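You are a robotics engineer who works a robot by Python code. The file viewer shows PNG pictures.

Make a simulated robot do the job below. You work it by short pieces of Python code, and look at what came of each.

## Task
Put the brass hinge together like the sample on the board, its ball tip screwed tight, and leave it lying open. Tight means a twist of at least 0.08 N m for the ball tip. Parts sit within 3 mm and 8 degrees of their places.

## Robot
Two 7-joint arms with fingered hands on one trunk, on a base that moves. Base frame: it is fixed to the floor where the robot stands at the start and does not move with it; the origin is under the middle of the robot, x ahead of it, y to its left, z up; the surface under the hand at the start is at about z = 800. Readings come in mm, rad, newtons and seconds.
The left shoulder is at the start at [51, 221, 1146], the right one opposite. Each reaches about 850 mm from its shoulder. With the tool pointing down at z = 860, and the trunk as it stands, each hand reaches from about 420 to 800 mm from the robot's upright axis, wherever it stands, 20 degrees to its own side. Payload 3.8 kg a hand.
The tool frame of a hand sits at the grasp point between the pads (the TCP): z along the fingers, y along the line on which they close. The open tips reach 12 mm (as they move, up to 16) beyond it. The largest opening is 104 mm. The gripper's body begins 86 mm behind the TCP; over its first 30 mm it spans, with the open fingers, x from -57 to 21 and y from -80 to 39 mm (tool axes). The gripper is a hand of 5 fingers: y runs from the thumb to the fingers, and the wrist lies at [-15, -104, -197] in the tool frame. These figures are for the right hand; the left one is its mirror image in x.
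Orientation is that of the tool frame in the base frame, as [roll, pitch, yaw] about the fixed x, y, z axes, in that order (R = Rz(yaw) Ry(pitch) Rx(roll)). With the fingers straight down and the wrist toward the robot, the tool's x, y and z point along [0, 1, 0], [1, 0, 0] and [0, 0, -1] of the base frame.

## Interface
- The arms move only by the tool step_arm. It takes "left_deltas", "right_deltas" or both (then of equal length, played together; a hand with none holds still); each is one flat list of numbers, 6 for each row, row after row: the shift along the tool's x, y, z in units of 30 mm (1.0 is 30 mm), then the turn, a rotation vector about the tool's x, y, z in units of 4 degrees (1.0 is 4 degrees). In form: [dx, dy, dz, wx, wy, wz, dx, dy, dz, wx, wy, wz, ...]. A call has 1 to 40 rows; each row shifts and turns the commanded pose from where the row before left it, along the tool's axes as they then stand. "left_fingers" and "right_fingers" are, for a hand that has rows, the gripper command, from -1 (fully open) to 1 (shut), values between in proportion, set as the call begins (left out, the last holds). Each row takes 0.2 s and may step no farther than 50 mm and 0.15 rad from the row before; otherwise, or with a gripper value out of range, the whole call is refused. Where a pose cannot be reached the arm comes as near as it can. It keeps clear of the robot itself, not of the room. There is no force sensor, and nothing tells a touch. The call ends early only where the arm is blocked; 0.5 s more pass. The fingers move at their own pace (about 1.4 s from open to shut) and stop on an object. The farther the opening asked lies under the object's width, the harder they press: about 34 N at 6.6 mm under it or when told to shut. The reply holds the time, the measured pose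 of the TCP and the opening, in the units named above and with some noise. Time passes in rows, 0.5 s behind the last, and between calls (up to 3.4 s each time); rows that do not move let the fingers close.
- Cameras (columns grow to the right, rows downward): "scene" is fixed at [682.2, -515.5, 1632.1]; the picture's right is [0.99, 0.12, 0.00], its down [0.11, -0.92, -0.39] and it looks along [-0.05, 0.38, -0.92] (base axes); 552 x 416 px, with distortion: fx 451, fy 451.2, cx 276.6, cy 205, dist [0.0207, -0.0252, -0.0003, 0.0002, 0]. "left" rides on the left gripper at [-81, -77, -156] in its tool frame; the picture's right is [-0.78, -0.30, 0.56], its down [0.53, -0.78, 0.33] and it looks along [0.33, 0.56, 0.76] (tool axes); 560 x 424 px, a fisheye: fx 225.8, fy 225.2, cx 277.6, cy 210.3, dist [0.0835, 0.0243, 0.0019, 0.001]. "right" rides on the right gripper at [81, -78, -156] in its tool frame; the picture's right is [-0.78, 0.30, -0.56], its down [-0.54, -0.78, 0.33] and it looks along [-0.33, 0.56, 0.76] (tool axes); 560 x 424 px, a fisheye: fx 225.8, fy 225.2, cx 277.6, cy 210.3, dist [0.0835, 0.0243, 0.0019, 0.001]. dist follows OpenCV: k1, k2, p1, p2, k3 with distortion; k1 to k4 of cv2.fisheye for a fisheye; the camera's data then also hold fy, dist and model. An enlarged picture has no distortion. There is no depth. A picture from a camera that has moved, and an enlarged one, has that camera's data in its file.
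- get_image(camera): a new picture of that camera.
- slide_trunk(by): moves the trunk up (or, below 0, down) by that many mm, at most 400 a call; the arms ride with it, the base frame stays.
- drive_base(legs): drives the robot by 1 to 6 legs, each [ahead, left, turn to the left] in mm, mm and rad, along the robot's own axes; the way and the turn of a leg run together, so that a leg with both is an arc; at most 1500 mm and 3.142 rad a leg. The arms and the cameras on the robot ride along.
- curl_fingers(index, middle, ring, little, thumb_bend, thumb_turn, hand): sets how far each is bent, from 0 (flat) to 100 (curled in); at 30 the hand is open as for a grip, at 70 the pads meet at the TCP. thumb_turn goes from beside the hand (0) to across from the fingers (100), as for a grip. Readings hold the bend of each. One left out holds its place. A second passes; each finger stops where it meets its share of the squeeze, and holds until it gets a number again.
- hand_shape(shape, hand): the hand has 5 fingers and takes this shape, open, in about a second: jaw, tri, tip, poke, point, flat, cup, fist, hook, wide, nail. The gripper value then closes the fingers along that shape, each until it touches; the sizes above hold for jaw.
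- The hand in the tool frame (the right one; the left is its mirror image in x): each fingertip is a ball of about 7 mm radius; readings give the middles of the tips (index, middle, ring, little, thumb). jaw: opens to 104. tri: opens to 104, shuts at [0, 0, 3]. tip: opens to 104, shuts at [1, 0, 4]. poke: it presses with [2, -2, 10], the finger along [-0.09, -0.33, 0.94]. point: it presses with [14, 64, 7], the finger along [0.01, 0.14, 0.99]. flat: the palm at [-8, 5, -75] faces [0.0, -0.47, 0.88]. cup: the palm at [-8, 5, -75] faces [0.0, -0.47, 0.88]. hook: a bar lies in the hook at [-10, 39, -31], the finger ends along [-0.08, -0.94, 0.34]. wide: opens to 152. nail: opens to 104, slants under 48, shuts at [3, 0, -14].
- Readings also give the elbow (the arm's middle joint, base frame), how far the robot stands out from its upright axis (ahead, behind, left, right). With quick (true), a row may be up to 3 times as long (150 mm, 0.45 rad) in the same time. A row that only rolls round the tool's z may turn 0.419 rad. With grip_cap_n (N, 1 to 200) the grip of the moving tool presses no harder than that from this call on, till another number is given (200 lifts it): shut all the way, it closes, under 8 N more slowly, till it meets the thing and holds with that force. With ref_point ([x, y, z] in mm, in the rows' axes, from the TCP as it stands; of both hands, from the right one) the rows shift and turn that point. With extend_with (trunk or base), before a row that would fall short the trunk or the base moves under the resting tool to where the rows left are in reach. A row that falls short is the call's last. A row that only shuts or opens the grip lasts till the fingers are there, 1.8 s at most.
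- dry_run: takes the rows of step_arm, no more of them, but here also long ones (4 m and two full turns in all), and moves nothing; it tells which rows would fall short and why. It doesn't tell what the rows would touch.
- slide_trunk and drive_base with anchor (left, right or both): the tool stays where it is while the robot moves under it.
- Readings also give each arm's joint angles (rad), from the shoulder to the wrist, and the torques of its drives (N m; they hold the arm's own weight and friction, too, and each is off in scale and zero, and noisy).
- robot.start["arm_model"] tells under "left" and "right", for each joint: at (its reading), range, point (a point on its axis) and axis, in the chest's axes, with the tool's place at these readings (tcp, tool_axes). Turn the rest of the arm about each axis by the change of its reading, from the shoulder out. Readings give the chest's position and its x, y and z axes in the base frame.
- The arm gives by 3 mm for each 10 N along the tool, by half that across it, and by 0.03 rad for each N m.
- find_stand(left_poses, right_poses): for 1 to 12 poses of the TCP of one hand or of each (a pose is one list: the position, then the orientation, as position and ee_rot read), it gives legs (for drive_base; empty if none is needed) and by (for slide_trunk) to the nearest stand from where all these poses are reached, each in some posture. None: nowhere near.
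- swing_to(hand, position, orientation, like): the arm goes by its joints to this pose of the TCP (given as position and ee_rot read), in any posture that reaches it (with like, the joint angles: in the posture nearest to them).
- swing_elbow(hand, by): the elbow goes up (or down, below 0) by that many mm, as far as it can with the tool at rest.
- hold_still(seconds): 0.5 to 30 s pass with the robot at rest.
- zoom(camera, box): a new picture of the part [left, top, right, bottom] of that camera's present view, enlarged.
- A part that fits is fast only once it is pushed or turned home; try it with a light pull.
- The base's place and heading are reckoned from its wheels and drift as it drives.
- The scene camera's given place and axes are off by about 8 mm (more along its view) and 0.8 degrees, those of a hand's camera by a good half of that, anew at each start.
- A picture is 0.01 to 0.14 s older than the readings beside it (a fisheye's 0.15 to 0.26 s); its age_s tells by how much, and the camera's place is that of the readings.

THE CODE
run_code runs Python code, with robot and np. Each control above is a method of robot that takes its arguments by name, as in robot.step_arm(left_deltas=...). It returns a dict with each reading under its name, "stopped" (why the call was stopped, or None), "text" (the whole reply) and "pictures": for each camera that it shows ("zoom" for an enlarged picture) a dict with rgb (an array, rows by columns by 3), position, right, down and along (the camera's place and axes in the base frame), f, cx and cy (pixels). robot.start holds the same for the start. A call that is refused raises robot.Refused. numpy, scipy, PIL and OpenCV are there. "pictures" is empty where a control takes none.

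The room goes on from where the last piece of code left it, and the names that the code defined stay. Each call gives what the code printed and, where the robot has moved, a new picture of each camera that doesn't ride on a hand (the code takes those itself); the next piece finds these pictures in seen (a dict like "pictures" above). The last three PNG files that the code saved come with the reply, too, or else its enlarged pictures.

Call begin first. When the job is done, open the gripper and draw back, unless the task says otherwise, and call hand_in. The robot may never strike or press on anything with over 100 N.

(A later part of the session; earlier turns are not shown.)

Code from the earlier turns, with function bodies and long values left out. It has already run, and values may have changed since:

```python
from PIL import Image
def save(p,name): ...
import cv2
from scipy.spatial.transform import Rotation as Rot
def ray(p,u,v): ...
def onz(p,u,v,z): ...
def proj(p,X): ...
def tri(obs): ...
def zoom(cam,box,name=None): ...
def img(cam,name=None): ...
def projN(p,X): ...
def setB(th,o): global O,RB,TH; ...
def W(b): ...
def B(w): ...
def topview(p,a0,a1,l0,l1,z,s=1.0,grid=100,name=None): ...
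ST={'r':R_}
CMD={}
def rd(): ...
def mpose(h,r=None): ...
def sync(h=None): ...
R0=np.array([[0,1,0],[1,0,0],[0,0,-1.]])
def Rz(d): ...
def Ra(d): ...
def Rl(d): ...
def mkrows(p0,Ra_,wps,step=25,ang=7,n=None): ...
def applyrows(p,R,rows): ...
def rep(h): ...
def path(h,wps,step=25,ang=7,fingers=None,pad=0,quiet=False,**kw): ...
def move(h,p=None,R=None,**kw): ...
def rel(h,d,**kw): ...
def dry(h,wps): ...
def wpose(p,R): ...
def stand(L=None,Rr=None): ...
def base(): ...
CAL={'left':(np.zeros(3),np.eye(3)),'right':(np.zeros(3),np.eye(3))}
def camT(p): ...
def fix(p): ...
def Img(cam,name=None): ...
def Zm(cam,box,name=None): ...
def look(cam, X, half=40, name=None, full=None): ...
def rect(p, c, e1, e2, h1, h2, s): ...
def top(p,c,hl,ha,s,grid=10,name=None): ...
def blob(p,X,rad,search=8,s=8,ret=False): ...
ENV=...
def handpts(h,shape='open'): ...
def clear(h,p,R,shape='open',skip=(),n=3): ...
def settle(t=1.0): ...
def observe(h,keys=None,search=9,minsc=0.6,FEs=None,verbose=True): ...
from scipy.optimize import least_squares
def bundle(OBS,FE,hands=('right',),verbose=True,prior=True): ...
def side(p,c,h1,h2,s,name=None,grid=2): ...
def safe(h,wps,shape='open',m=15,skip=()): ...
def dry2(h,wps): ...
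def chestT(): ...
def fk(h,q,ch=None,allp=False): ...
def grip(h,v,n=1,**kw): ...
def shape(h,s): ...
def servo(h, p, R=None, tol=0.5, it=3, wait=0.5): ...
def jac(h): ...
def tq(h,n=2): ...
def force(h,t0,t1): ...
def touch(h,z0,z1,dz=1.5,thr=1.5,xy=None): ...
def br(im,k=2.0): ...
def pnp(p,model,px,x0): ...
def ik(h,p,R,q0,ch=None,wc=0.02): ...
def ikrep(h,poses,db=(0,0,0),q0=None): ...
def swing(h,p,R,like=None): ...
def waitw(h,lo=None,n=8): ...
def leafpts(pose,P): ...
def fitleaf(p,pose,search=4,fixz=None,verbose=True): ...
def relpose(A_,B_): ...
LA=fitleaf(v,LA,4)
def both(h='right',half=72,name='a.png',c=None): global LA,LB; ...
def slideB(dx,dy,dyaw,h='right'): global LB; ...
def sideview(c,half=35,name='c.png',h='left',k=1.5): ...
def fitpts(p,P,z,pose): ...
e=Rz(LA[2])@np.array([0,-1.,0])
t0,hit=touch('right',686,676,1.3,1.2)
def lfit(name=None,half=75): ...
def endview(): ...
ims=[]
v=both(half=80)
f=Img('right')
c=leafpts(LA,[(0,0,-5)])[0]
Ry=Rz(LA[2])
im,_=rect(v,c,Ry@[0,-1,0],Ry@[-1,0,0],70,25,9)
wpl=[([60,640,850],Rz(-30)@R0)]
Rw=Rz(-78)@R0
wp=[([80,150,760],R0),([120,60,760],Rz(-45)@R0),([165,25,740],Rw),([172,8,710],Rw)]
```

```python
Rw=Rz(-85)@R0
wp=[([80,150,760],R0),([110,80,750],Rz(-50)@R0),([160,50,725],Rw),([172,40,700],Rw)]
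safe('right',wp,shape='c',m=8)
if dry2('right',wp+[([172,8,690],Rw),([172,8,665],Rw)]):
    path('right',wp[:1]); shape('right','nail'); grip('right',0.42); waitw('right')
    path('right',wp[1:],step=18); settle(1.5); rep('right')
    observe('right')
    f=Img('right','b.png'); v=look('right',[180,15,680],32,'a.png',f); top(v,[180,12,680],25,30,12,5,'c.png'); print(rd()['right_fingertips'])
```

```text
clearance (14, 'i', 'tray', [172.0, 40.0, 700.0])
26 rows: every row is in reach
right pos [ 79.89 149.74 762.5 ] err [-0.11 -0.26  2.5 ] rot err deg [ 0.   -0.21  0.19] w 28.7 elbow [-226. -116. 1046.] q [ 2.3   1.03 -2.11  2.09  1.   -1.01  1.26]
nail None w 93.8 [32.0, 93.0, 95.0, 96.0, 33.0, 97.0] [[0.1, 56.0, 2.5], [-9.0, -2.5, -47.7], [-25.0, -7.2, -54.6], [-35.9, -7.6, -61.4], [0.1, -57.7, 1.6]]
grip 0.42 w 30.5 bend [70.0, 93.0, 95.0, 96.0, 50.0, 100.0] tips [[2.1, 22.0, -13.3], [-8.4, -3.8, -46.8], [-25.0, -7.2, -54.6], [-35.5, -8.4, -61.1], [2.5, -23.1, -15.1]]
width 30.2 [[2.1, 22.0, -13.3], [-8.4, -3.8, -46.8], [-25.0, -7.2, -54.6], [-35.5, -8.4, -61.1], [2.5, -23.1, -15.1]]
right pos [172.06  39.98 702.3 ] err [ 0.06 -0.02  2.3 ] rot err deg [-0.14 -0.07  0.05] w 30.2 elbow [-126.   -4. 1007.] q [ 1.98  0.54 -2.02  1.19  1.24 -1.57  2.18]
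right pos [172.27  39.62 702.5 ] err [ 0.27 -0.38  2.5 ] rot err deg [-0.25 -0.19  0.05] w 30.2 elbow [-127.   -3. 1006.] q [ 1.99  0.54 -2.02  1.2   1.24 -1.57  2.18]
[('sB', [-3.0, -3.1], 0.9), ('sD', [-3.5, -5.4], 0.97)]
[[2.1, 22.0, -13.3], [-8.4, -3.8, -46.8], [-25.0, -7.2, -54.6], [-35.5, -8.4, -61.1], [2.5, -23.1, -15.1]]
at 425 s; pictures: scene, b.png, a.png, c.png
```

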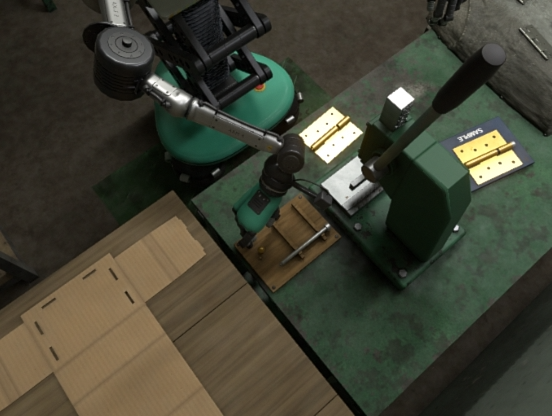

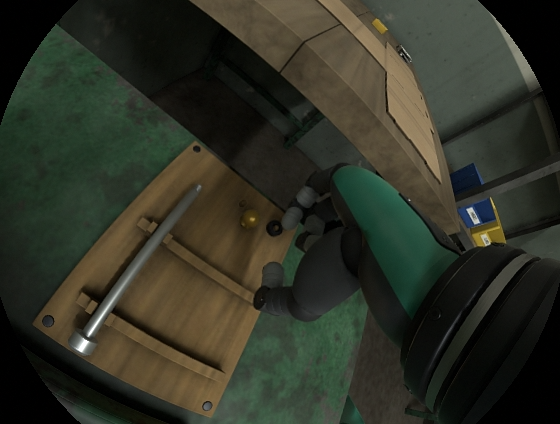

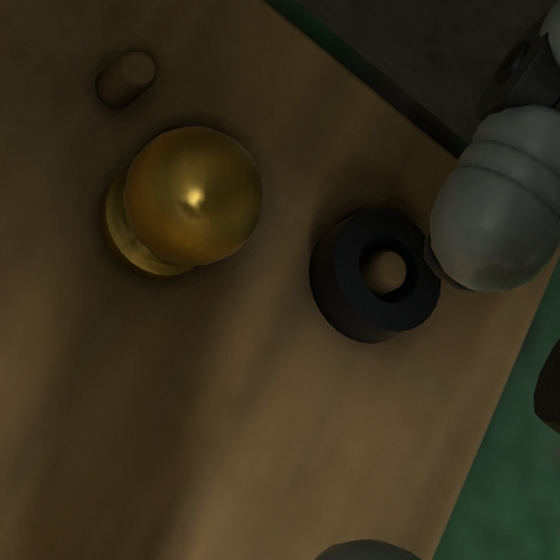

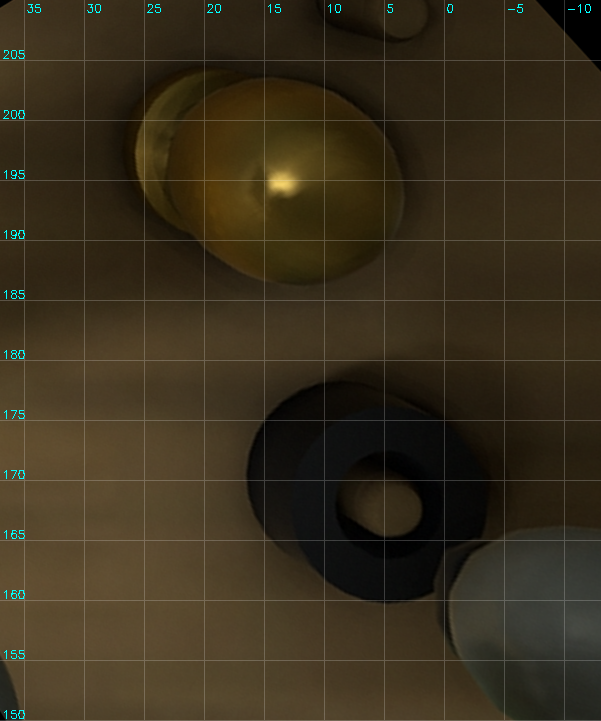

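```python
def tips(h):
    p,R=mpose(h); return p+np.array(rd()[h+'_fingertips'])@R.T
def draw(p,items,k=1.0):
    im=np.ascontiguousarray(br(p['rgb'],k))
    for it in items:
        if it[0]=='s':
            _,X,r,col=it; d=X-p['position']; n=d/np.linalg.norm(d); u=np.cross(n,[0,0,1.]); u/=np.linalg.norm(u); w=np.cross(n,u)
        else:
            _,X,n,r,col=it; n=np.array(n,float); u=np.cross(n,[0.3,0.2,1.]); u/=np.linalg.norm(u); w=np.cross(n,u)
        t=np.linspace(0,2*np.pi,48)[:,None]; uv=projN(p,np.array(X)+r*(np.cos(t)*u+np.sin(t)*w))
        cv2.polylines(im,[np.round(uv*8).astype(np.int32)],True,col,1,cv2.LINE_AA,3)
    return im
def tipitems(h,idx=(0,4)):
    T=tips(h); return [('s',T[i],8.0 if i==4 else 7.2,(255,60,60)) for i in idx]
path('right',[([167,25,692],Rw),([167,6.2,686],Rw)],step=8); settle(1.5); rep('right')
f=Img('right'); v=look('right',[169,8,688],32,None,f)
Image.fromarray(draw(v,tipitems('right')+[('c',[169.3,6.5,683],[0,0,1],8,(0,255,255))],2.2)).save('a.png'); print(tips('right'),f['position'])
Zm('scene',[215,190,305,280],'c.png');
```

```text
right pos [166.11   6.22 686.9 ] err [-0.89  0.02  0.9 ] rot err deg [-0.25 -0.19  0.05] w 30.2 elbow [-134.  -26. 1002.] q [ 1.97  0.61 -2.03  1.21  1.2  -1.52  2.15]
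right pos [166.11   6.36 687.1 ] err [-0.89  0.16  1.1 ] rot err deg [-0.25 -0.19  0.05] w 30.2 elbow [-134.  -26. 1002.] q [ 1.97  0.61 -2.03  1.21  1.2  -1.52  2.15]
[[170.09 -15.31 700.51]
 [157.25   9.61 733.86]
 [140.39  11.56 741.59]
 [129.8   11.86 748.05]
 [166.52  29.65 702.1 ]] [233.97  89.63 844.64]
at 428 s; pictures: scene, a.png, c.png
```

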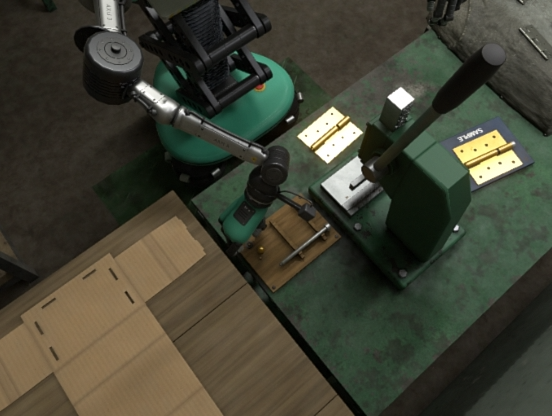

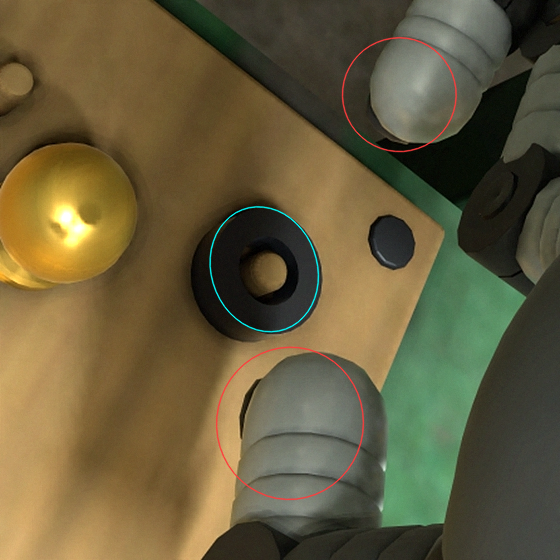

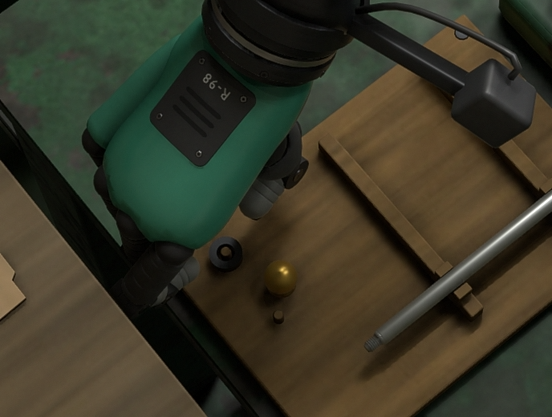

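```python
move('right',[170.5,7.2,680],step=4,quiet=True)
t0,hit=touch('right',677,666,1.3,1.2)
f=Img('right'); v=look('right',[169,8,683],30,None,f)
Image.fromarray(draw(v,tipitems('right')+[('c',[169.3,6.5,683],[0,0,1],8,(0,255,255))],2.2)).save('a.png'); print(tips('right'),f['position'])
```

```text
cmd 675.7 meas [171.26   5.76 678.2 ] F [ 0.  -0.  -0.1]
cmd 674.4 meas [172.06   6.81 675.8 ] F [-0.1 -0.1 -0. ]
cmd 673.1 meas [171.84   6.18 675.9 ] F [ 0.  -0.2  0. ]
cmd 671.8 meas [172.12   6.17 675.4 ] F [-0.  0.  0.]
cmd 670.5 meas [171.44   7.74 673.5 ] F [-0.1 -0.2 -0.1]
cmd 669.2 meas [171.29   7.46 670.7 ] F [-0.1  0.1  0.3]
cmd 667.9 meas [171.65   7.52 670.2 ] F [-0.1  0.1  0.1]
cmd 666.6 meas [171.85   7.17 668.8 ] F [-0.1 -0.1  0.9]
[[175.84 -14.5  682.21]
 [162.99  10.41 715.56]
 [146.13  12.37 723.29]
 [135.55  12.67 729.75]
 [171.75  29.32 685.2 ]] [238.29  90.04 824.74]
at 443 s; pictures: scene, a.png
```

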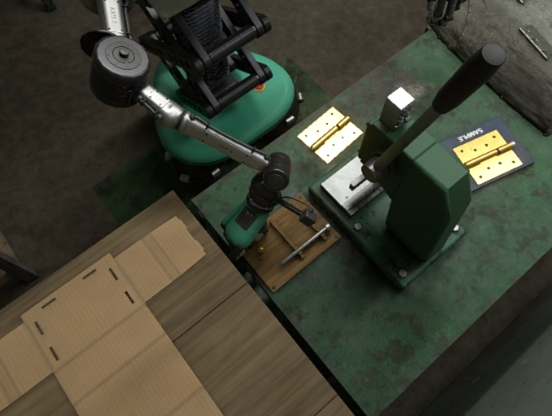

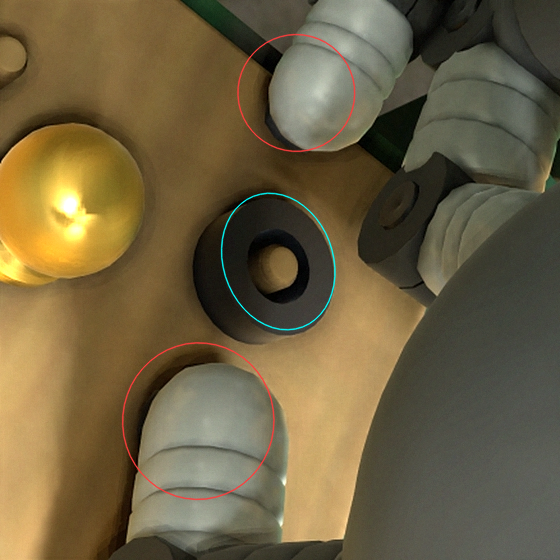

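```python
w0=onz(v,278,265,682.5); ti=onz(v,325,97,685); tt=onz(v,212,437,685); print(w0,ti,tt,(ti+tt)/2)
vv=look('right',[169,8,683],30,None,f)
top(vv,[170,7,685],35,22,14,5,None); im=br(top(vv,[170,7,685],35,22,14,5,None),2.0); Image.fromarray(im).save('c.png')
```

```text
[168.93   6.82 682.5 ] [173.25 -14.66 685.  ] [169.33  29.93 685.  ] [171.29   7.64 685.  ]
at 443 s; pictures: c.png
```

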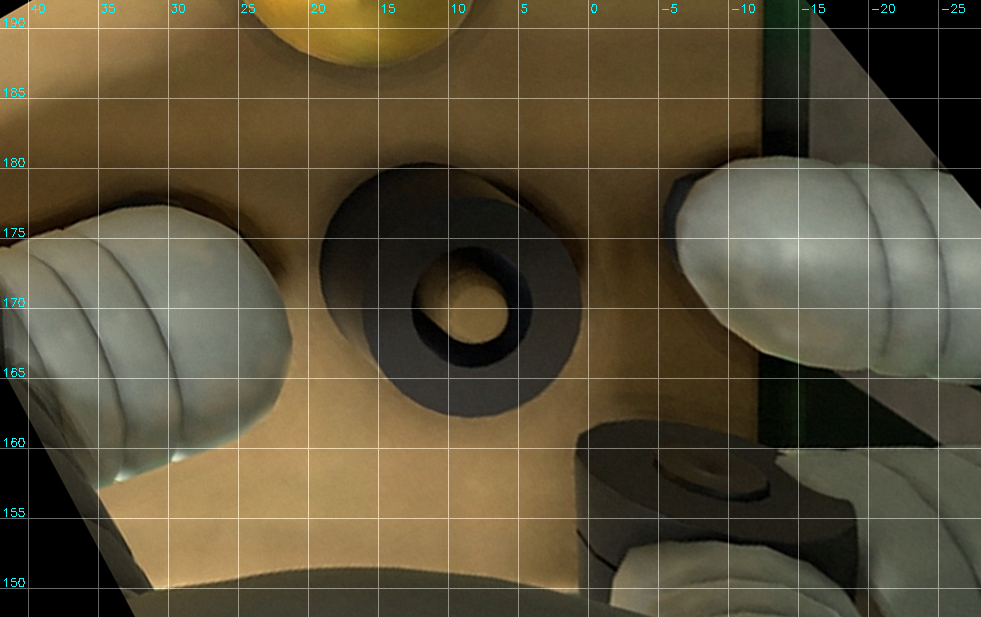

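```python
move('right',[167.3,7.0,668],step=1.5,quiet=True); settle(0.5)
move('right',[167.3,7.0,666],step=1,quiet=True); settle(0.5); rep('right'); print(force('right',t0,tq('right')))
f=Img('right'); v=look('right',[169,8,683],30,None,f); im1=br(top(v,[170,7,684],30,18,12,5,None),2.0)
Image.fromarray(im1).save('c.png')
```

```text
right pos [168.43   5.54 668.9 ] err [ 1.13 -1.46  2.9 ] rot err deg [-0.25 -0.19  0.05] w 30.5 elbow [-135.  -21.  991.] q [ 1.92  0.59 -2.03  1.18  1.19 -1.49  2.16]
[0.52 0.56 2.25]
at 447 s; pictures: scene, c.png
```

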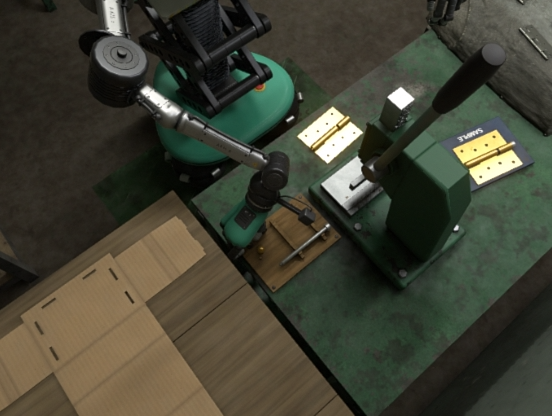

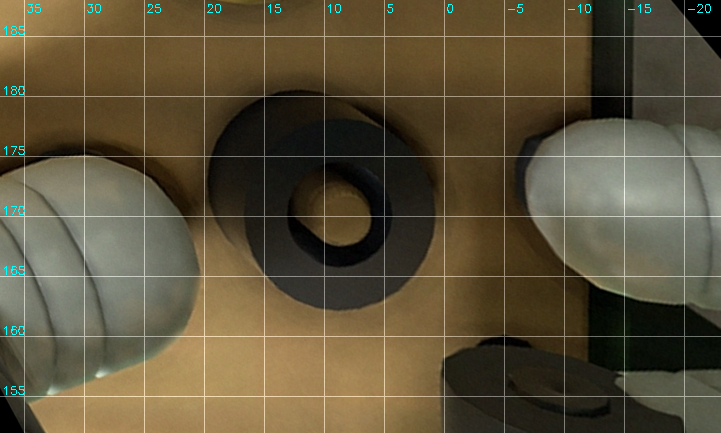

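```python
grip('right',1,grip_cap_n=5); waitw('right'); rep('right'); print(force('right',t0,tq('right')))
f=Img('right'); v=look('right',[169,8,683],26,None,f); Image.fromarray(br(v['rgb'],2.2)).save('a.png')
```

```text
grip 1 w 12.8 bend [74.0, 93.0, 95.0, 96.0, 50.0, 100.0] tips [[3.3, 12.8, -14.1], [-8.4, -3.8, -46.8], [-25.0, -7.2, -54.6], [-35.5, -8.4, -61.1], [1.7, -14.8, -15.8]]
width 10.9 [[2.4, 12.3, -14.4], [-8.0, -1.1, -57.1], [-24.8, -6.3, -63.2], [-36.1, -5.4, -69.1], [2.5, -14.2, -14.9]]
right pos [168.07   5.47 668.4 ] err [ 0.77 -1.53  2.4 ] rot err deg [-0.25 -0.14  0.23] w 10.9 elbow [-135.  -21.  991.] q [ 1.92  0.59 -2.03  1.18  1.19 -1.49  2.16]
[0.75 0.15 2.84]
at 451 s; pictures: scene, a.png
```

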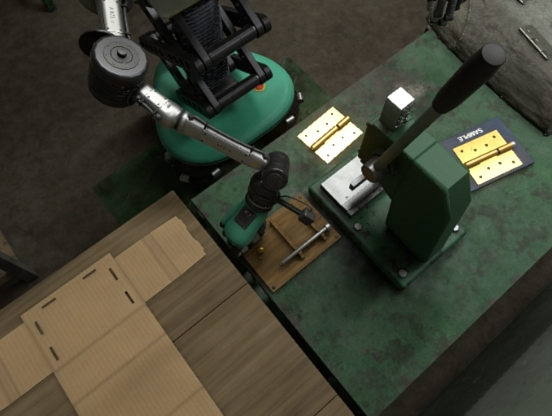

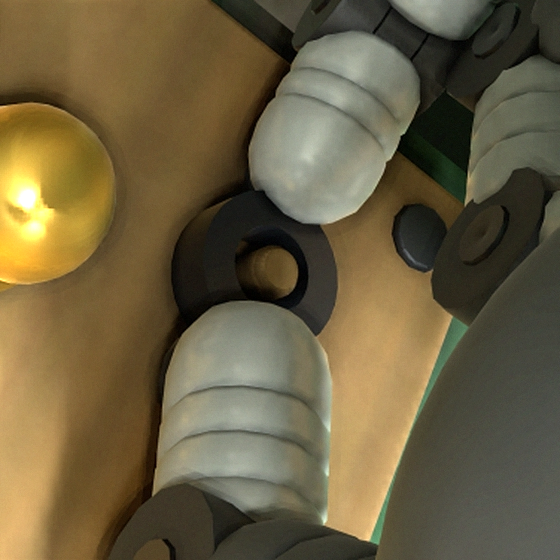

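```python
rel('right',[0,0,16],step=5.4); settle(0.5); print(rd()['right_width'],rd()['right_fingertips'])
f=Img('right'); v=look('right',[169,8,696],26,None,f); Image.fromarray(br(v['rgb'],2.2)).save('a.png')
```

```text
right pos [167.95   6.18 685.6 ] err [ 0.65 -0.82  3.6 ] rot err deg [-0.25 -0.14  0.23] w 10.3 elbow [-134.  -24. 1002.] q [ 1.97  0.6  -2.05  1.2   1.21 -1.51  2.15]
10.4 [[3.2, 10.1, -14.4], [-8.0, -1.1, -57.1], [-25.3, -4.9, -64.1], [-37.3, -6.6, -68.9], [1.5, -14.1, -15.1]]
at 452 s; pictures: scene, a.png
```

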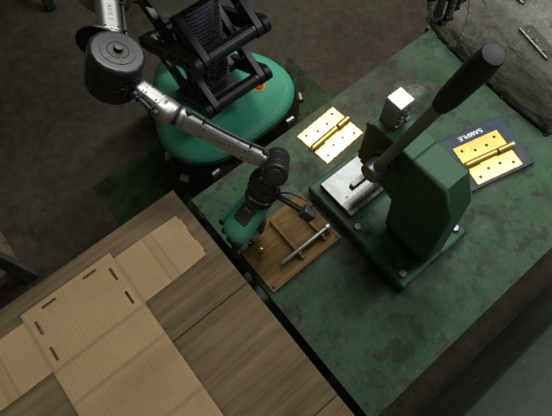

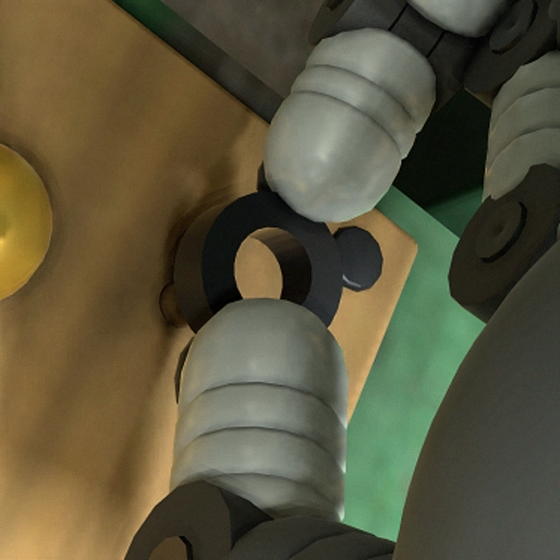

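```python
wp=[([167,45,695],Rw),([172,100,705],Rz(-45)@R0),([174,143,700],R0)]
safe('right',wp,shape='c',m=3)
if dry2('right',wp+[([174,143,672],R0)]):
    path('right',wp,step=14,ang=5); settle(1); rep('right'); print(rd()['right_width'])
    f=Img('right'); v=look('right',[174,145,698],35,None,f); Image.fromarray(br(v['rgb'],1.6)).save('a.png')
    observe('right'); Image.fromarray(br(top(v,[174,145,685],30,30,12,5,None),1.6)).save('c.png')
```

```text
clearance (-1, 'i', 'tray', [167.0, 15.0, 685.0])
Traceback (most recent call last):
  File "code94", line 3, in <module>
    safe('right',wp,shape='c',m=3)
    ~~~~^^^^^^^^^^^^^^^^^^^^^^^^^^
  File "code20", line 16, in safe
    print('clearance',worst); assert worst[0]>=m, 'too close'
                                     ^^^^^^^^^^^
AssertionError: too close
at 452 s; pictures: none, as the robot has not moved
```

```python
safe('right',wp,shape='c',m=3,skip=('tray','bench'))
if dry2('right',wp+[([174,143,672],R0)]):
    path('right',wp,step=14,ang=5); settle(1); rep('right'); print(rd()['right_width'])
    f=Img('right'); v=look('right',[174,145,698],35,None,f); Image.fromarray(br(v['rgb'],1.6)).save('a.png')
    observe('right'); Image.fromarray(br(top(v,[174,145,685],30,30,12,5,None),1.6)).save('c.png')
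```

```text
clearance (19, 'f2', 'wood', [167.0, 15.0, 685.0])
19 rows: every row is in reach
right pos [174.46 142.62 701.3 ] err [ 0.46 -0.38  1.3 ] rot err deg [-0.23  0.03  0.08] w 9.6 elbow [-165.  -64. 1027.] q [ 2.09  0.78 -2.09  1.63  1.04 -0.79  1.16]
right pos [174.46 142.91 701.3 ] err [ 0.46 -0.09  1.3 ] rot err deg [-0.23  0.03  0.02] w 9.6 elbow [-165.  -64. 1027.] q [ 2.09  0.78 -2.09  1.63  1.04 -0.79  1.16]
9.6
[('sA', [-2.4, -3.0], 0.97), ('sB', [-2.4, -3.5], 0.93), ('sC', [-3.4, -4.1], 0.95), ('h3', [3.0, 5.5], 0.61)]
at 457 s; pictures: scene, a.png, c.png
```

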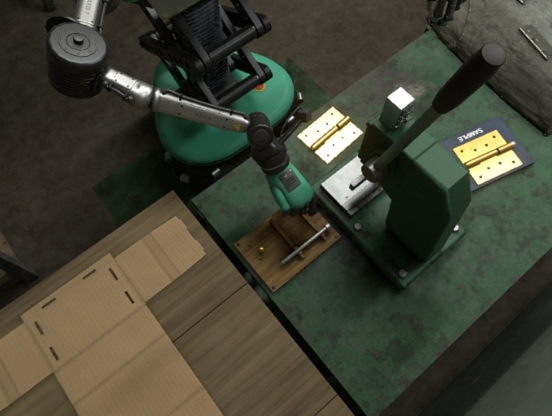

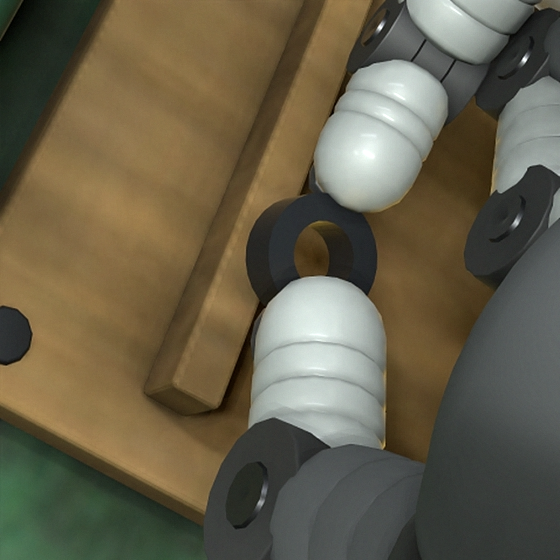

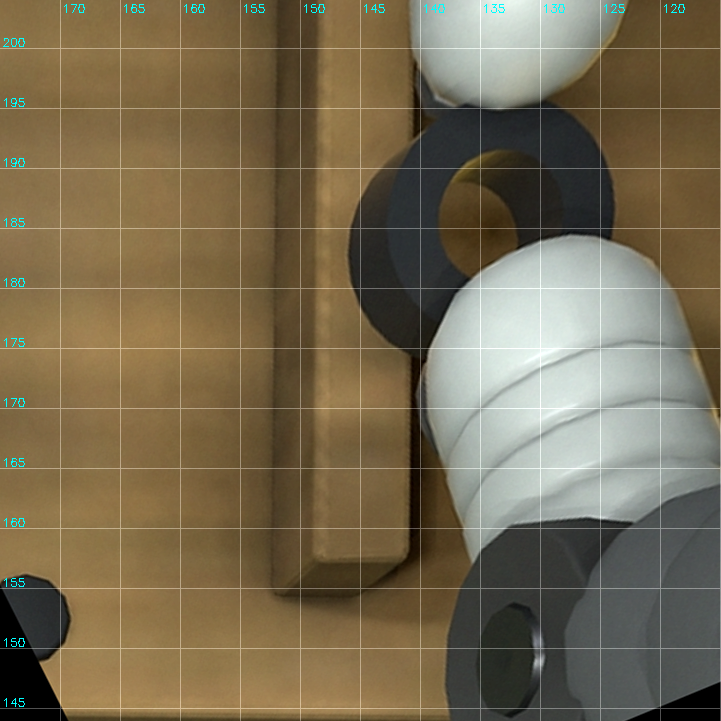

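```python
print(f['position']); c0=f['position']; P=np.array([186.2,133.3,685]); print(c0+(P-c0)/1.18)
move('right',[175,142,684],step=4,quiet=True); settle(1); rep('right')
f=Img('right'); v=look('right',[174,145,690],25,None,f); Image.fromarray(br(top(v,[174,145,685],20,22,16,2,None),1.6)).save('c.png'); print(f['position'])
```

```text
[ 97.09 220.9  857.15]
[172.61 146.66 711.26]
right pos [175.35 141.4  684.5 ] err [ 0.35 -0.6   0.5 ] rot err deg [-0.23  0.03  0.02] w 9.5 elbow [-163.  -60. 1020.] q [ 2.08  0.76 -2.13  1.61  1.02 -0.76  1.19]
[ 98.47 219.17 841.76]
at 460 s; pictures: scene, c.png
```

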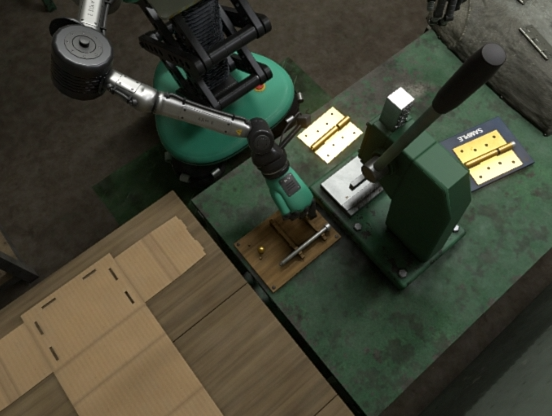

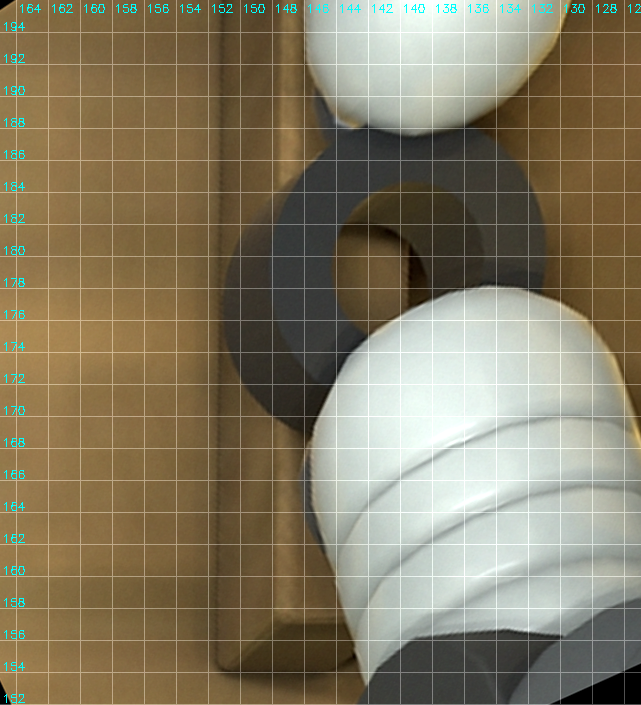

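```python
t0,hit=touch('right',682,674,1.0,0.9,[175,140.8])
f=Img('right'); v=look('right',[174,145,688],25,None,f); Image.fromarray(br(top(v,[174,145,685],20,22,16,2,None),1.6)).save('c.png'); print(f['position'])
```

```text
cmd 681.0 meas [176.39 140.18 682.5 ] F [ 0.4  0.  -0.5]
cmd 680.0 meas [175.75 140.27 683.4 ] F [-0.3  0.4  1.4]
[ 99.51 217.95 838.16]
at 465 s; pictures: scene, c.png
```

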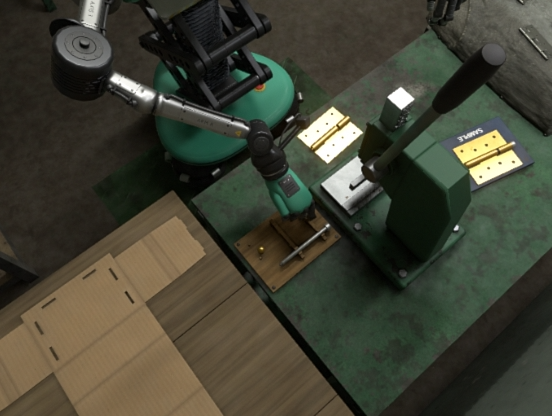

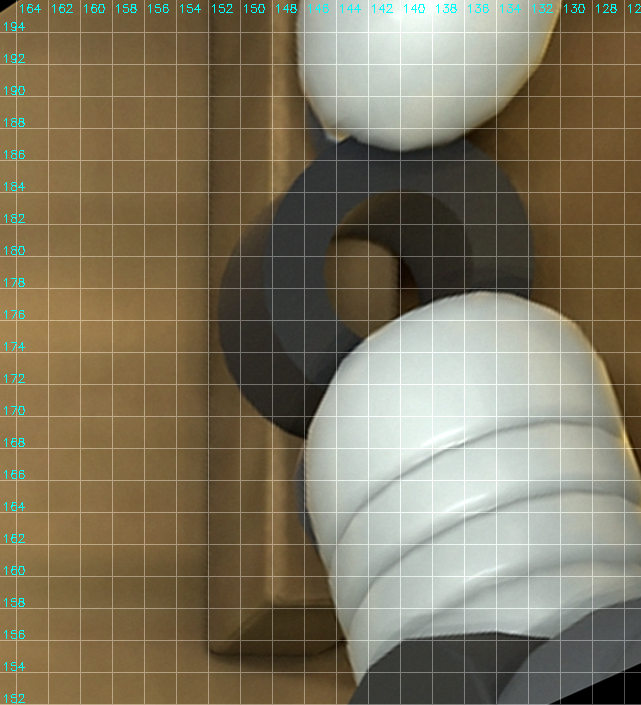

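```python
rel('right',[0,0.4,-0.8]); print(force('right',t0,tq('right')))
f=Img('right'); v=look('right',[174,145,688],25,None,f); im1=br(top(v,[174,145,685],20,22,14,2,None),1.6)
F=force('right',t0,tq('right')); print(F)
if F[2]>1.2:
    grip('right',0.45); waitw('right',lo=25)
    f=Img('right'); v=look('right',[174,145,688],25,None,f); im2=br(top(v,[174,145,685],20,22,14,2,None),1.6)
    Image.fromarray(np.hstack([im1,im2])).save('c.png')
```

```text
right pos [175.76 140.55 683.3 ] err [ 0.76 -0.65  4.1 ] rot err deg [-0.29  0.02 -0.03] w 10.6 elbow [-159.  -61. 1017.] q [ 2.07  0.76 -2.13  1.6   1.01 -0.75  1.19]
[-0.48  0.22  2.71]
[-0.35  0.33  2.66]
grip 0.45 w 28.3 bend [71.0, 93.0, 96.0, 97.0, 50.0, 100.0] tips [[2.2, 21.0, -14.6], [-7.7, -4.5, -48.1], [-25.2, -6.4, -56.5], [-37.1, -7.8, -63.1], [2.7, -23.3, -14.1]]
width 28.3 [[2.2, 21.0, -14.6], [-7.7, -4.5, -48.1], [-25.5, -6.9, -56.1], [-35.8, -8.4, -61.7], [2.7, -23.3, -14.1]]
at 469 s; pictures: scene, c.png
```

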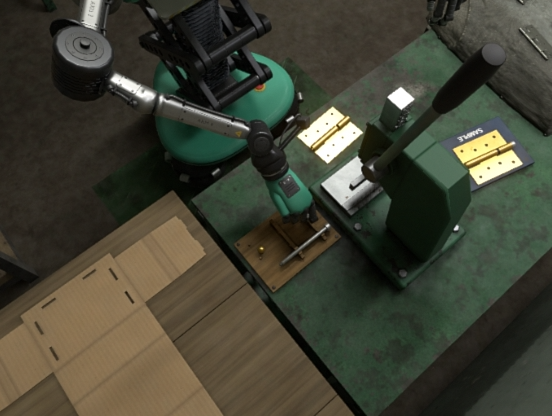

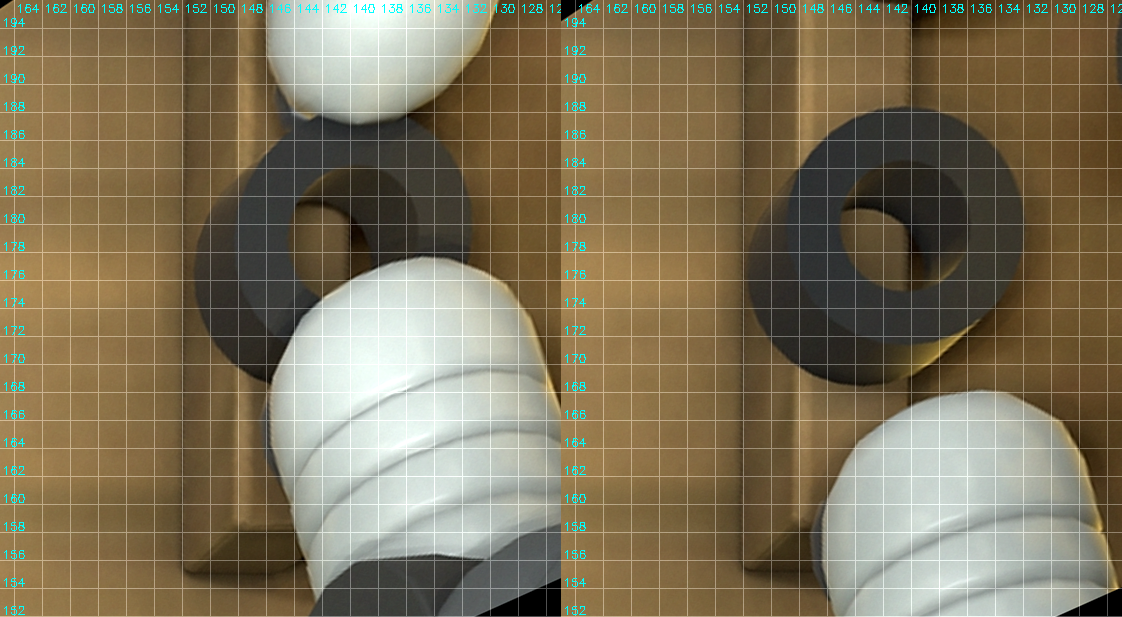

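```python
rel('right',[0,0,30],step=8,quiet=True); move('right',[70,140,790],R0)
def fittip(p,X,r,rng=7.0):
    # circle fit of a fingertip outline in the plane across the view; returns the image-plane centre as a 3D point
    d=X-p['position']; n=d/np.linalg.norm(d); u=np.cross(n,p['down']); u/=np.linalg.norm(u); w=np.cross(n,u); s=8
    H=r+rng+3; im,XX=rect(p,X,u,w,H,H,s); imf=cv2.GaussianBlur(im.astype(np.float32),(0,0),1.2)
    g=imf.min(2)-0.8*(imf.max(2)-imf.min(2))
    gx=cv2.Sobel(g,cv2.CV_32F,1,0); gy=cv2.Sobel(g,cv2.CV_32F,0,1); c=(im.shape[0]-1)/2
    th=np.linspace(0,2*np.pi,72,endpoint=False); offs=np.arange(-rng*s,rng*s+1,1.0)
    OX,OY=np.meshgrid(offs,offs); best=None
    X_=(c+OX[...,None]+r*s*np.cos(th)).astype(np.float32).reshape(len(offs),-1); Y_=(c+OY[...,None]+r*s*np.sin(th)).astype(np.float32).reshape(len(offs),-1)
    GX=cv2.remap(gx,X_,Y_,cv2.INTER_LINEAR).reshape(len(offs),len(offs),-1); GY=cv2.remap(gy,X_,Y_,cv2.INTER_LINEAR).reshape(len(offs),len(offs),-1)
    rad=-(GX*np.cos(th)+GY*np.sin(th)); tan=np.abs(-GX*np.sin(th)+GY*np.cos(th))
    sc=np.sqrt(np.clip(rad-tan,0,None)); cs=np.concatenate([sc,sc],-1).cumsum(-1); m=36
    arc=(cs[...,m:m+72]-cs[...,:72]).max(-1); j,i=np.unravel_index(arc.argmax(),arc.shape)
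    P=X+u*offs[i]/s+w*offs[j]/s
    o=np.ascontiguousarray(br(im,1.5)); cv2.circle(o,(int(c+offs[i]),int(c+offs[j])),int(r*s),(0,255,0),1); cv2.drawMarker(o,(int(c),int(c)),(255,0,0))
    return P,arc.max()/m,cv2.resize(o,(200,200))
TOBS=[]
def tipobs(h,idx):
    f=Img(h); T=tips(h); outs=[]
    for i in idx:
        p=look(h,T[i],24,None,f); P,sc,o=fittip(p,T[i],8.0 if i==4 else 7.0)
        dd=P-p['position']; dc=np.array([dd@p['right'],dd@p['down'],dd@p['along']]); dc/=np.linalg.norm(dc)
        TOBS.append(dict(h=h,i=i,tip=np.array(rd()[h+'_fingertips'][i]),d=dc,sc=sc)); cv2.putText(o,str(len(TOBS)-1),(3,15),0,0.5,(255,255,0),1); outs.append(o)
    return outs
def sheet(outs,name,n=7):
    outs=list(outs)
    while len(outs)%n: outs.append(outs[0]*0)
    Image.fromarray(np.vstack([np.hstack(outs[i:i+n]) for i in range(0,len(outs),n)])).save(name)
outs=[]
for sh,vals,idx in (('nail',(0.3,0.55),(0,4)),('tip',(-0.5,0,0.3,0.55),(0,4)),('tri',(-0.3,0.2,0.5),(0,1,4))):
    ST['r']=robot.hand_shape(shape=sh,hand='right')
    for v_ in vals:
        ST['r']=robot.step_arm(right_deltas=[0.]*6,right_fingers=v_); settle(1.5); outs+=tipobs('right',idx)
sheet(outs,'a.png')
```

```text
right pos [ 70.72 139.52 791.8 ] err [ 0.72 -0.48  1.8 ] rot err deg [-0.29  0.02 -0.03] w 28.7 elbow [-242. -124. 1055.] q [ 2.31  1.09 -2.06  2.12  1.06 -1.05  1.19]
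at 501 s; pictures: scene, a.png
```

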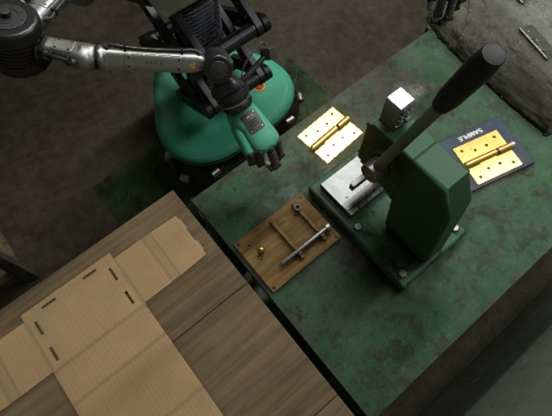

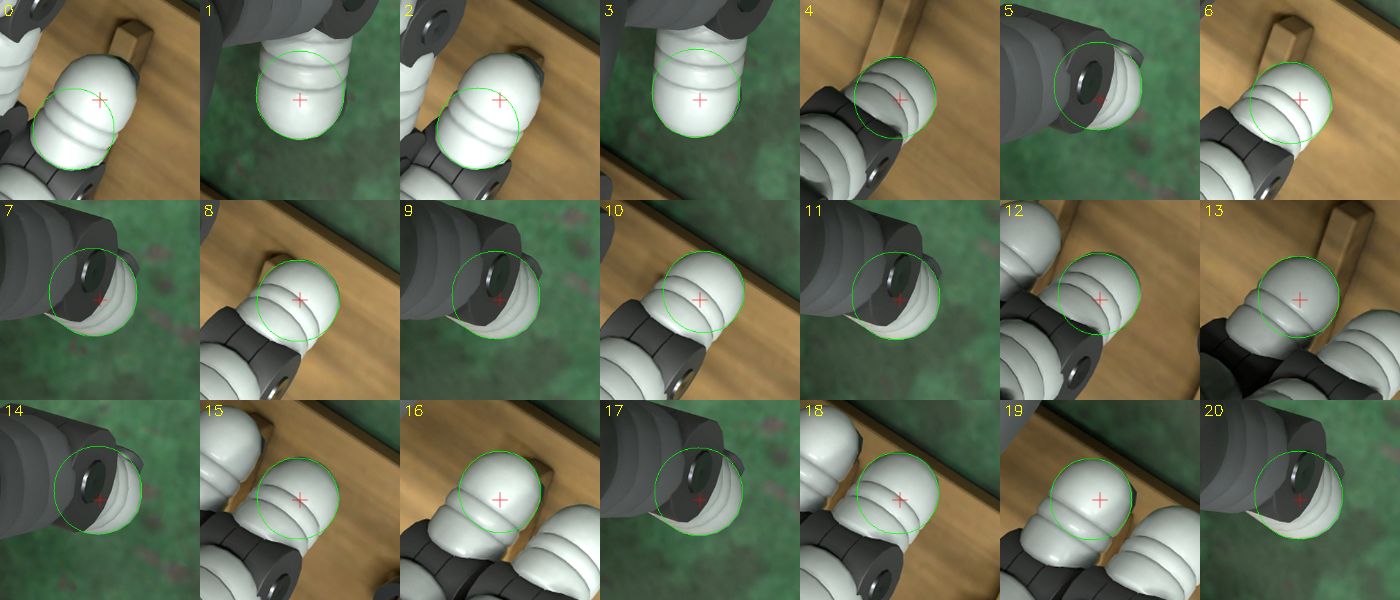

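```python
NOM={'right':(np.array([81,-78,-156.]),np.array([[-0.7758,0.2964,-0.5571],[-0.5351,-0.7769,0.3319],[-0.3344,0.5555,0.7613]]).T),
     'left':(np.array([-81,-77,-156.]),np.array([[-0.7758,-0.2964,0.5571],[0.5351,-0.7769,0.3319],[0.3344,0.5555,0.7613]]).T)}
TC={}
def fitTC(h,bad=()):
    ob=[o for k,o in enumerate(TOBS) if o['h']==h and k not in bad]
    t0_,R0_=NOM[h]; u,s,vt=np.linalg.svd(R0_); R0_=u@vt; t0_=t0_+R0_@CAL[h][0]; R0_=R0_@CAL[h][1]
    def res(x,pr=True):
        Rm=R0_@Rot.from_rotvec(x[3:]/1000).as_matrix(); out=[]
        for o in ob:
            d=Rm@o['d']; v=o['tip']-(t0_+x[:3]); out.append(v-(v@d)*d)
        out=np.concatenate(out)
        return np.r_[out,x[:3]*0.4,x[3:]*0.2] if pr else out
    s=least_squares(res,np.zeros(6),loss='soft_l1',f_scale=0.8); x=s.x
    e=res(x,False).reshape(-1,3); print(h,'corr',x,'rms',np.sqrt((e**2).sum(1).mean()),np.linalg.norm(e,axis=1).round(1))
    TC[h]=(t0_+x[:3],R0_@Rot.from_rotvec(x[3:]/1000).as_matrix()); print(TC[h][0])
fitTC('right',(0,2))
def tool(p):
    # tool pose in the frame of this picture
    Rc=np.stack([p['right'],p['down'],p['along']],1); t,Rm=TC[p['cam']]; R=Rc@Rm.T; return p['position']-R@t,R
outs=[]; n0=len(TOBS)
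for sh,vals,idx in (('tip',(-0.5,0.1,0.5),(0,4)),('nail',(0.3,0.55),(4,)),('tri',(-0.3,0.2,0.5),(0,1,4))):
    ST['r']=robot.hand_shape(shape=sh,hand='left')
    for v_ in vals:
        ST['r']=robot.step_arm(left_deltas=[0.]*6,left_fingers=v_); settle(1.0); outs+=tipobs('left',idx)
sheet(outs,'a.png')
```

```text
right corr [ 0.8   0.21  1.59 -0.06 -0.43  1.39] rms 0.7552410489498068 [0.7 0.2 0.3 1.1 1.5 0.8 0.8 0.5 1.3 0.5 0.6 0.4 0.4 0.4 0.9 0.3 0.5 1.1 0.3]
[  76.59  -76.35 -154.46]
at 523 s; pictures: scene, a.png
```

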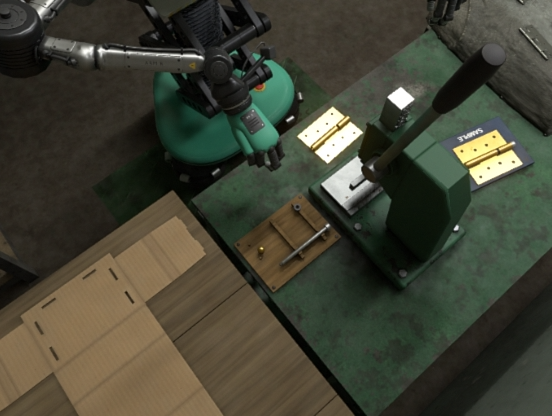

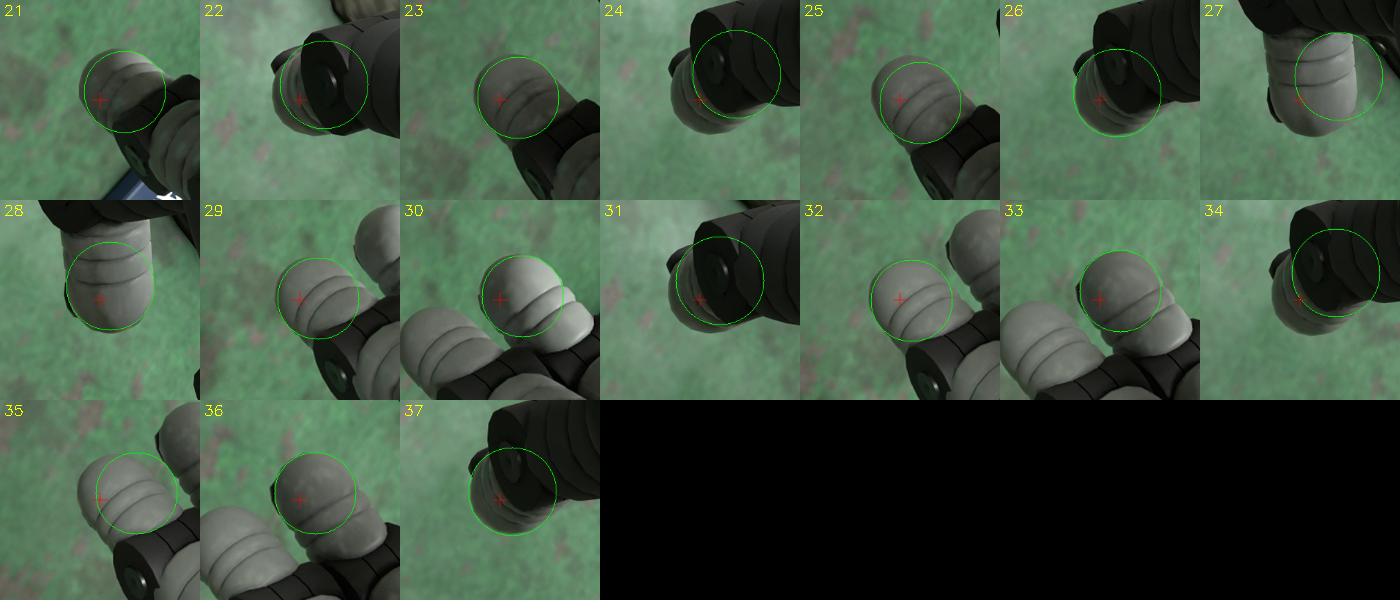

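```python
fitTC('left',(21,22,24,25,27,31,34,35))
for h in ('left','right'):
    u,s,vt=np.linalg.svd(NOM[h][1]); Rn=u@vt; CAL[h]=(Rn.T@(TC[h][0]-NOM[h][0]),Rn.T@TC[h][1]); print(h,CAL[h][0])
    f=Img(h); print(tool(f)[0],mpose(h)[0],CMD[h][0])
PH=56
Rpk=Rl(-PH)@Rz(90)@R0
Rin=Rz(3.3)@Ra(90-PH)@R0
print(Rpk,Rin)
wc=np.array([175.5,145,690.5]); pk=wc-Rpk@[0,0,3.5]
slot=leafpts(LA,[(0,24,0)])[0]; pin_=slot-Rin@[0,0,3.5]+[0,0,4]
print(pk,clear('right',pk,Rpk,'c',n=6)); print(pin_,clear('right',pin_,Rin,'c',n=6))
ikrep('right',[(pk,Rpk),(pin_,Rin)],q0=rd()['right_joint angles'])
dry2('right',[([100,150,770],Rl(-25)@Rz(70)@R0),(pk+[-10,0,50],Rpk),(pk,Rpk),(pk+[-10,0,60],Rpk),([90,220,760],Rz(40)@R0),(pin_+[0,0,50],Rin),(pin_,Rin)])
```

```text
left corr [-0.15  0.54  2.93 -0.36  1.53  0.4 ] rms 0.7927790588285683 [0.4 0.6 1.4 0.4 0.8 1.2 0.8 0.4 0.4]
[ -82.16  -69.92 -156.46]
left [-1.45 -6.28  3.19]
[ 60.68 641.79 850.31] [ 60.67 640.44 849.9 ] [ 60. 640. 850.]
right [3.05 1.59 3.56]
[ 69.4  140.6  792.02] [ 70.72 139.67 791.8 ] [ 70. 140. 790.]
[[-0.56  0.    0.83]
 [ 0.    1.    0.  ]
 [-0.83  0.   -0.56]] [[-0.05  1.   -0.03]
 [ 0.83  0.06  0.56]
 [ 0.56  0.   -0.83]]
[172.6  145.   692.46] [(3, 'i', 'tray'), (8, 'f1', 'pbase'), (8, 't', 'tray'), (10, 'i', 'bench'), (14, 'cam', 'bench'), (15, 't', 'bench')]
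[ 71.88 361.28 682.1 ] [(4, 't', 'bench'), (7, 'i', 'bench'), (21, 'f2', 'bench'), (21, 'f2', 'pbase'), (23, 'f1', 'pbase'), (34, 'th', 'bench')]
[172.6  145.   692.46] err 0.0 0.0 q [ 1.2   1.06 -1.23  1.69 -1.47  0.26  1.45] elbow [-258. -118.  902.] margin 0.83
[ 71.88 361.28 682.1 ] err 0.0 0.0 q [ 1.18  0.7  -1.24  1.87  0.62 -0.8   1.38] elbow [-203.  -44.  852.] margin 0.64
35 rows: every row is in reach
at 523 s; pictures: scene
```

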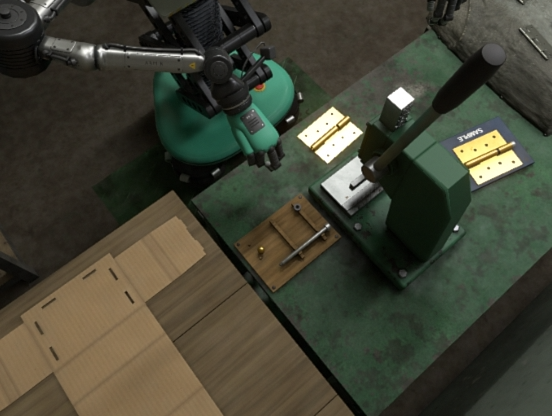

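```python
shape('right','tip'); grip('right',0.42); waitw('right')
def cyl(c,n,r,t,col=(0,255,255)):
    c=np.array(c,float); n=np.array(n,float); return [('c',c+n*t/2,n,r,col),('c',c-n*t/2,n,r,col)]
def tipsP(p):
    o,R=tool(p); return o+np.array(rd()[p['cam']+'_fingertips'])@R.T
def tipitems(p,idx=(0,4)):
    T=tipsP(p); return [('s',T[i],8.0 if i==4 else 7.0,(255,60,60)) for i in idx]
wc=np.array([175.8,146,688.6])
ims=[]
wp=[([140,148,745],Rl(-25)@Rz(75)@R0)]; safe('right',wp,shape='c'); path('right',wp,step=15,ang=5); settle(1)
f=Img('right'); W1=look('right',wc,20,None,f); ims.append(draw(W1,cyl(wc,[0,0,1],8,6),1.6)); print(tool(f)[0]-CMD['right'][0])
pk=wc-Rpk@[0,0,3.5]
wp=[(pk+[-6,0,30],Rpk)]; safe('right',wp,shape='c'); path('right',wp,step=10,ang=4); settle(1)
f=Img('right'); W2=look('right',wc+[0,0,10],32,None,f); ims.append(draw(W2,cyl(wc,[0,0,1],8,6)+tipitems(W2),1.6)); print(tool(f)[0]-CMD['right'][0])
Image.fromarray(np.hstack(ims)).save('a.png'); save(f,'b.png')
```

```text
tip None w 92.6 [32.0, 92.0, 95.0, 96.0, 34.0, 97.0] [[0.5, 57.0, 2.4], [-8.7, -3.7, -44.5], [-24.2, -7.2, -55.8], [-37.3, -8.0, -60.5], [0.5, -54.8, 3.1]]
grip 0.42 w 30.9 bend [59.0, 93.0, 95.0, 96.0, 59.0, 100.0] tips [[1.0, 21.3, 3.7], [-8.8, -4.0, -47.3], [-24.2, -7.2, -55.8], [-36.0, -8.3, -61.7], [0.0, -23.1, 3.2]]
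width 30.9 [[-0.1, 21.8, 4.5], [-8.8, -4.0, -47.3], [-24.2, -7.2, -55.8], [-36.0, -8.3, -61.7], [0.0, -23.1, 3.2]]
clearance (38, 'i', 'pbase', [140.0, 148.0, 745.0])
right pos [141.73 147.5  747.2 ] err [ 1.73 -0.5   2.2 ] rot err deg [0.01 0.15 0.11] w 30.9 elbow [-227. -117. 1007.] q [ 2.    1.06 -1.93  1.71  2.   -0.5  -1.11]
[0.07 0.5  2.48]
clearance (26, 'f1', 'pbase', [167.0, 146.0, 721.0])
right pos [168.42 144.86 723.4 ] err [ 1.52 -1.14  2.84] rot err deg [ 0.05 -0.09 -0.23] w 30.9 elbow [-242. -126.  970.] q [ 1.72  1.11 -1.8   1.76  1.86 -0.1  -1.66]
[0.77 1.23 1.41]
at 535 s; pictures: scene, a.png, b.png
```

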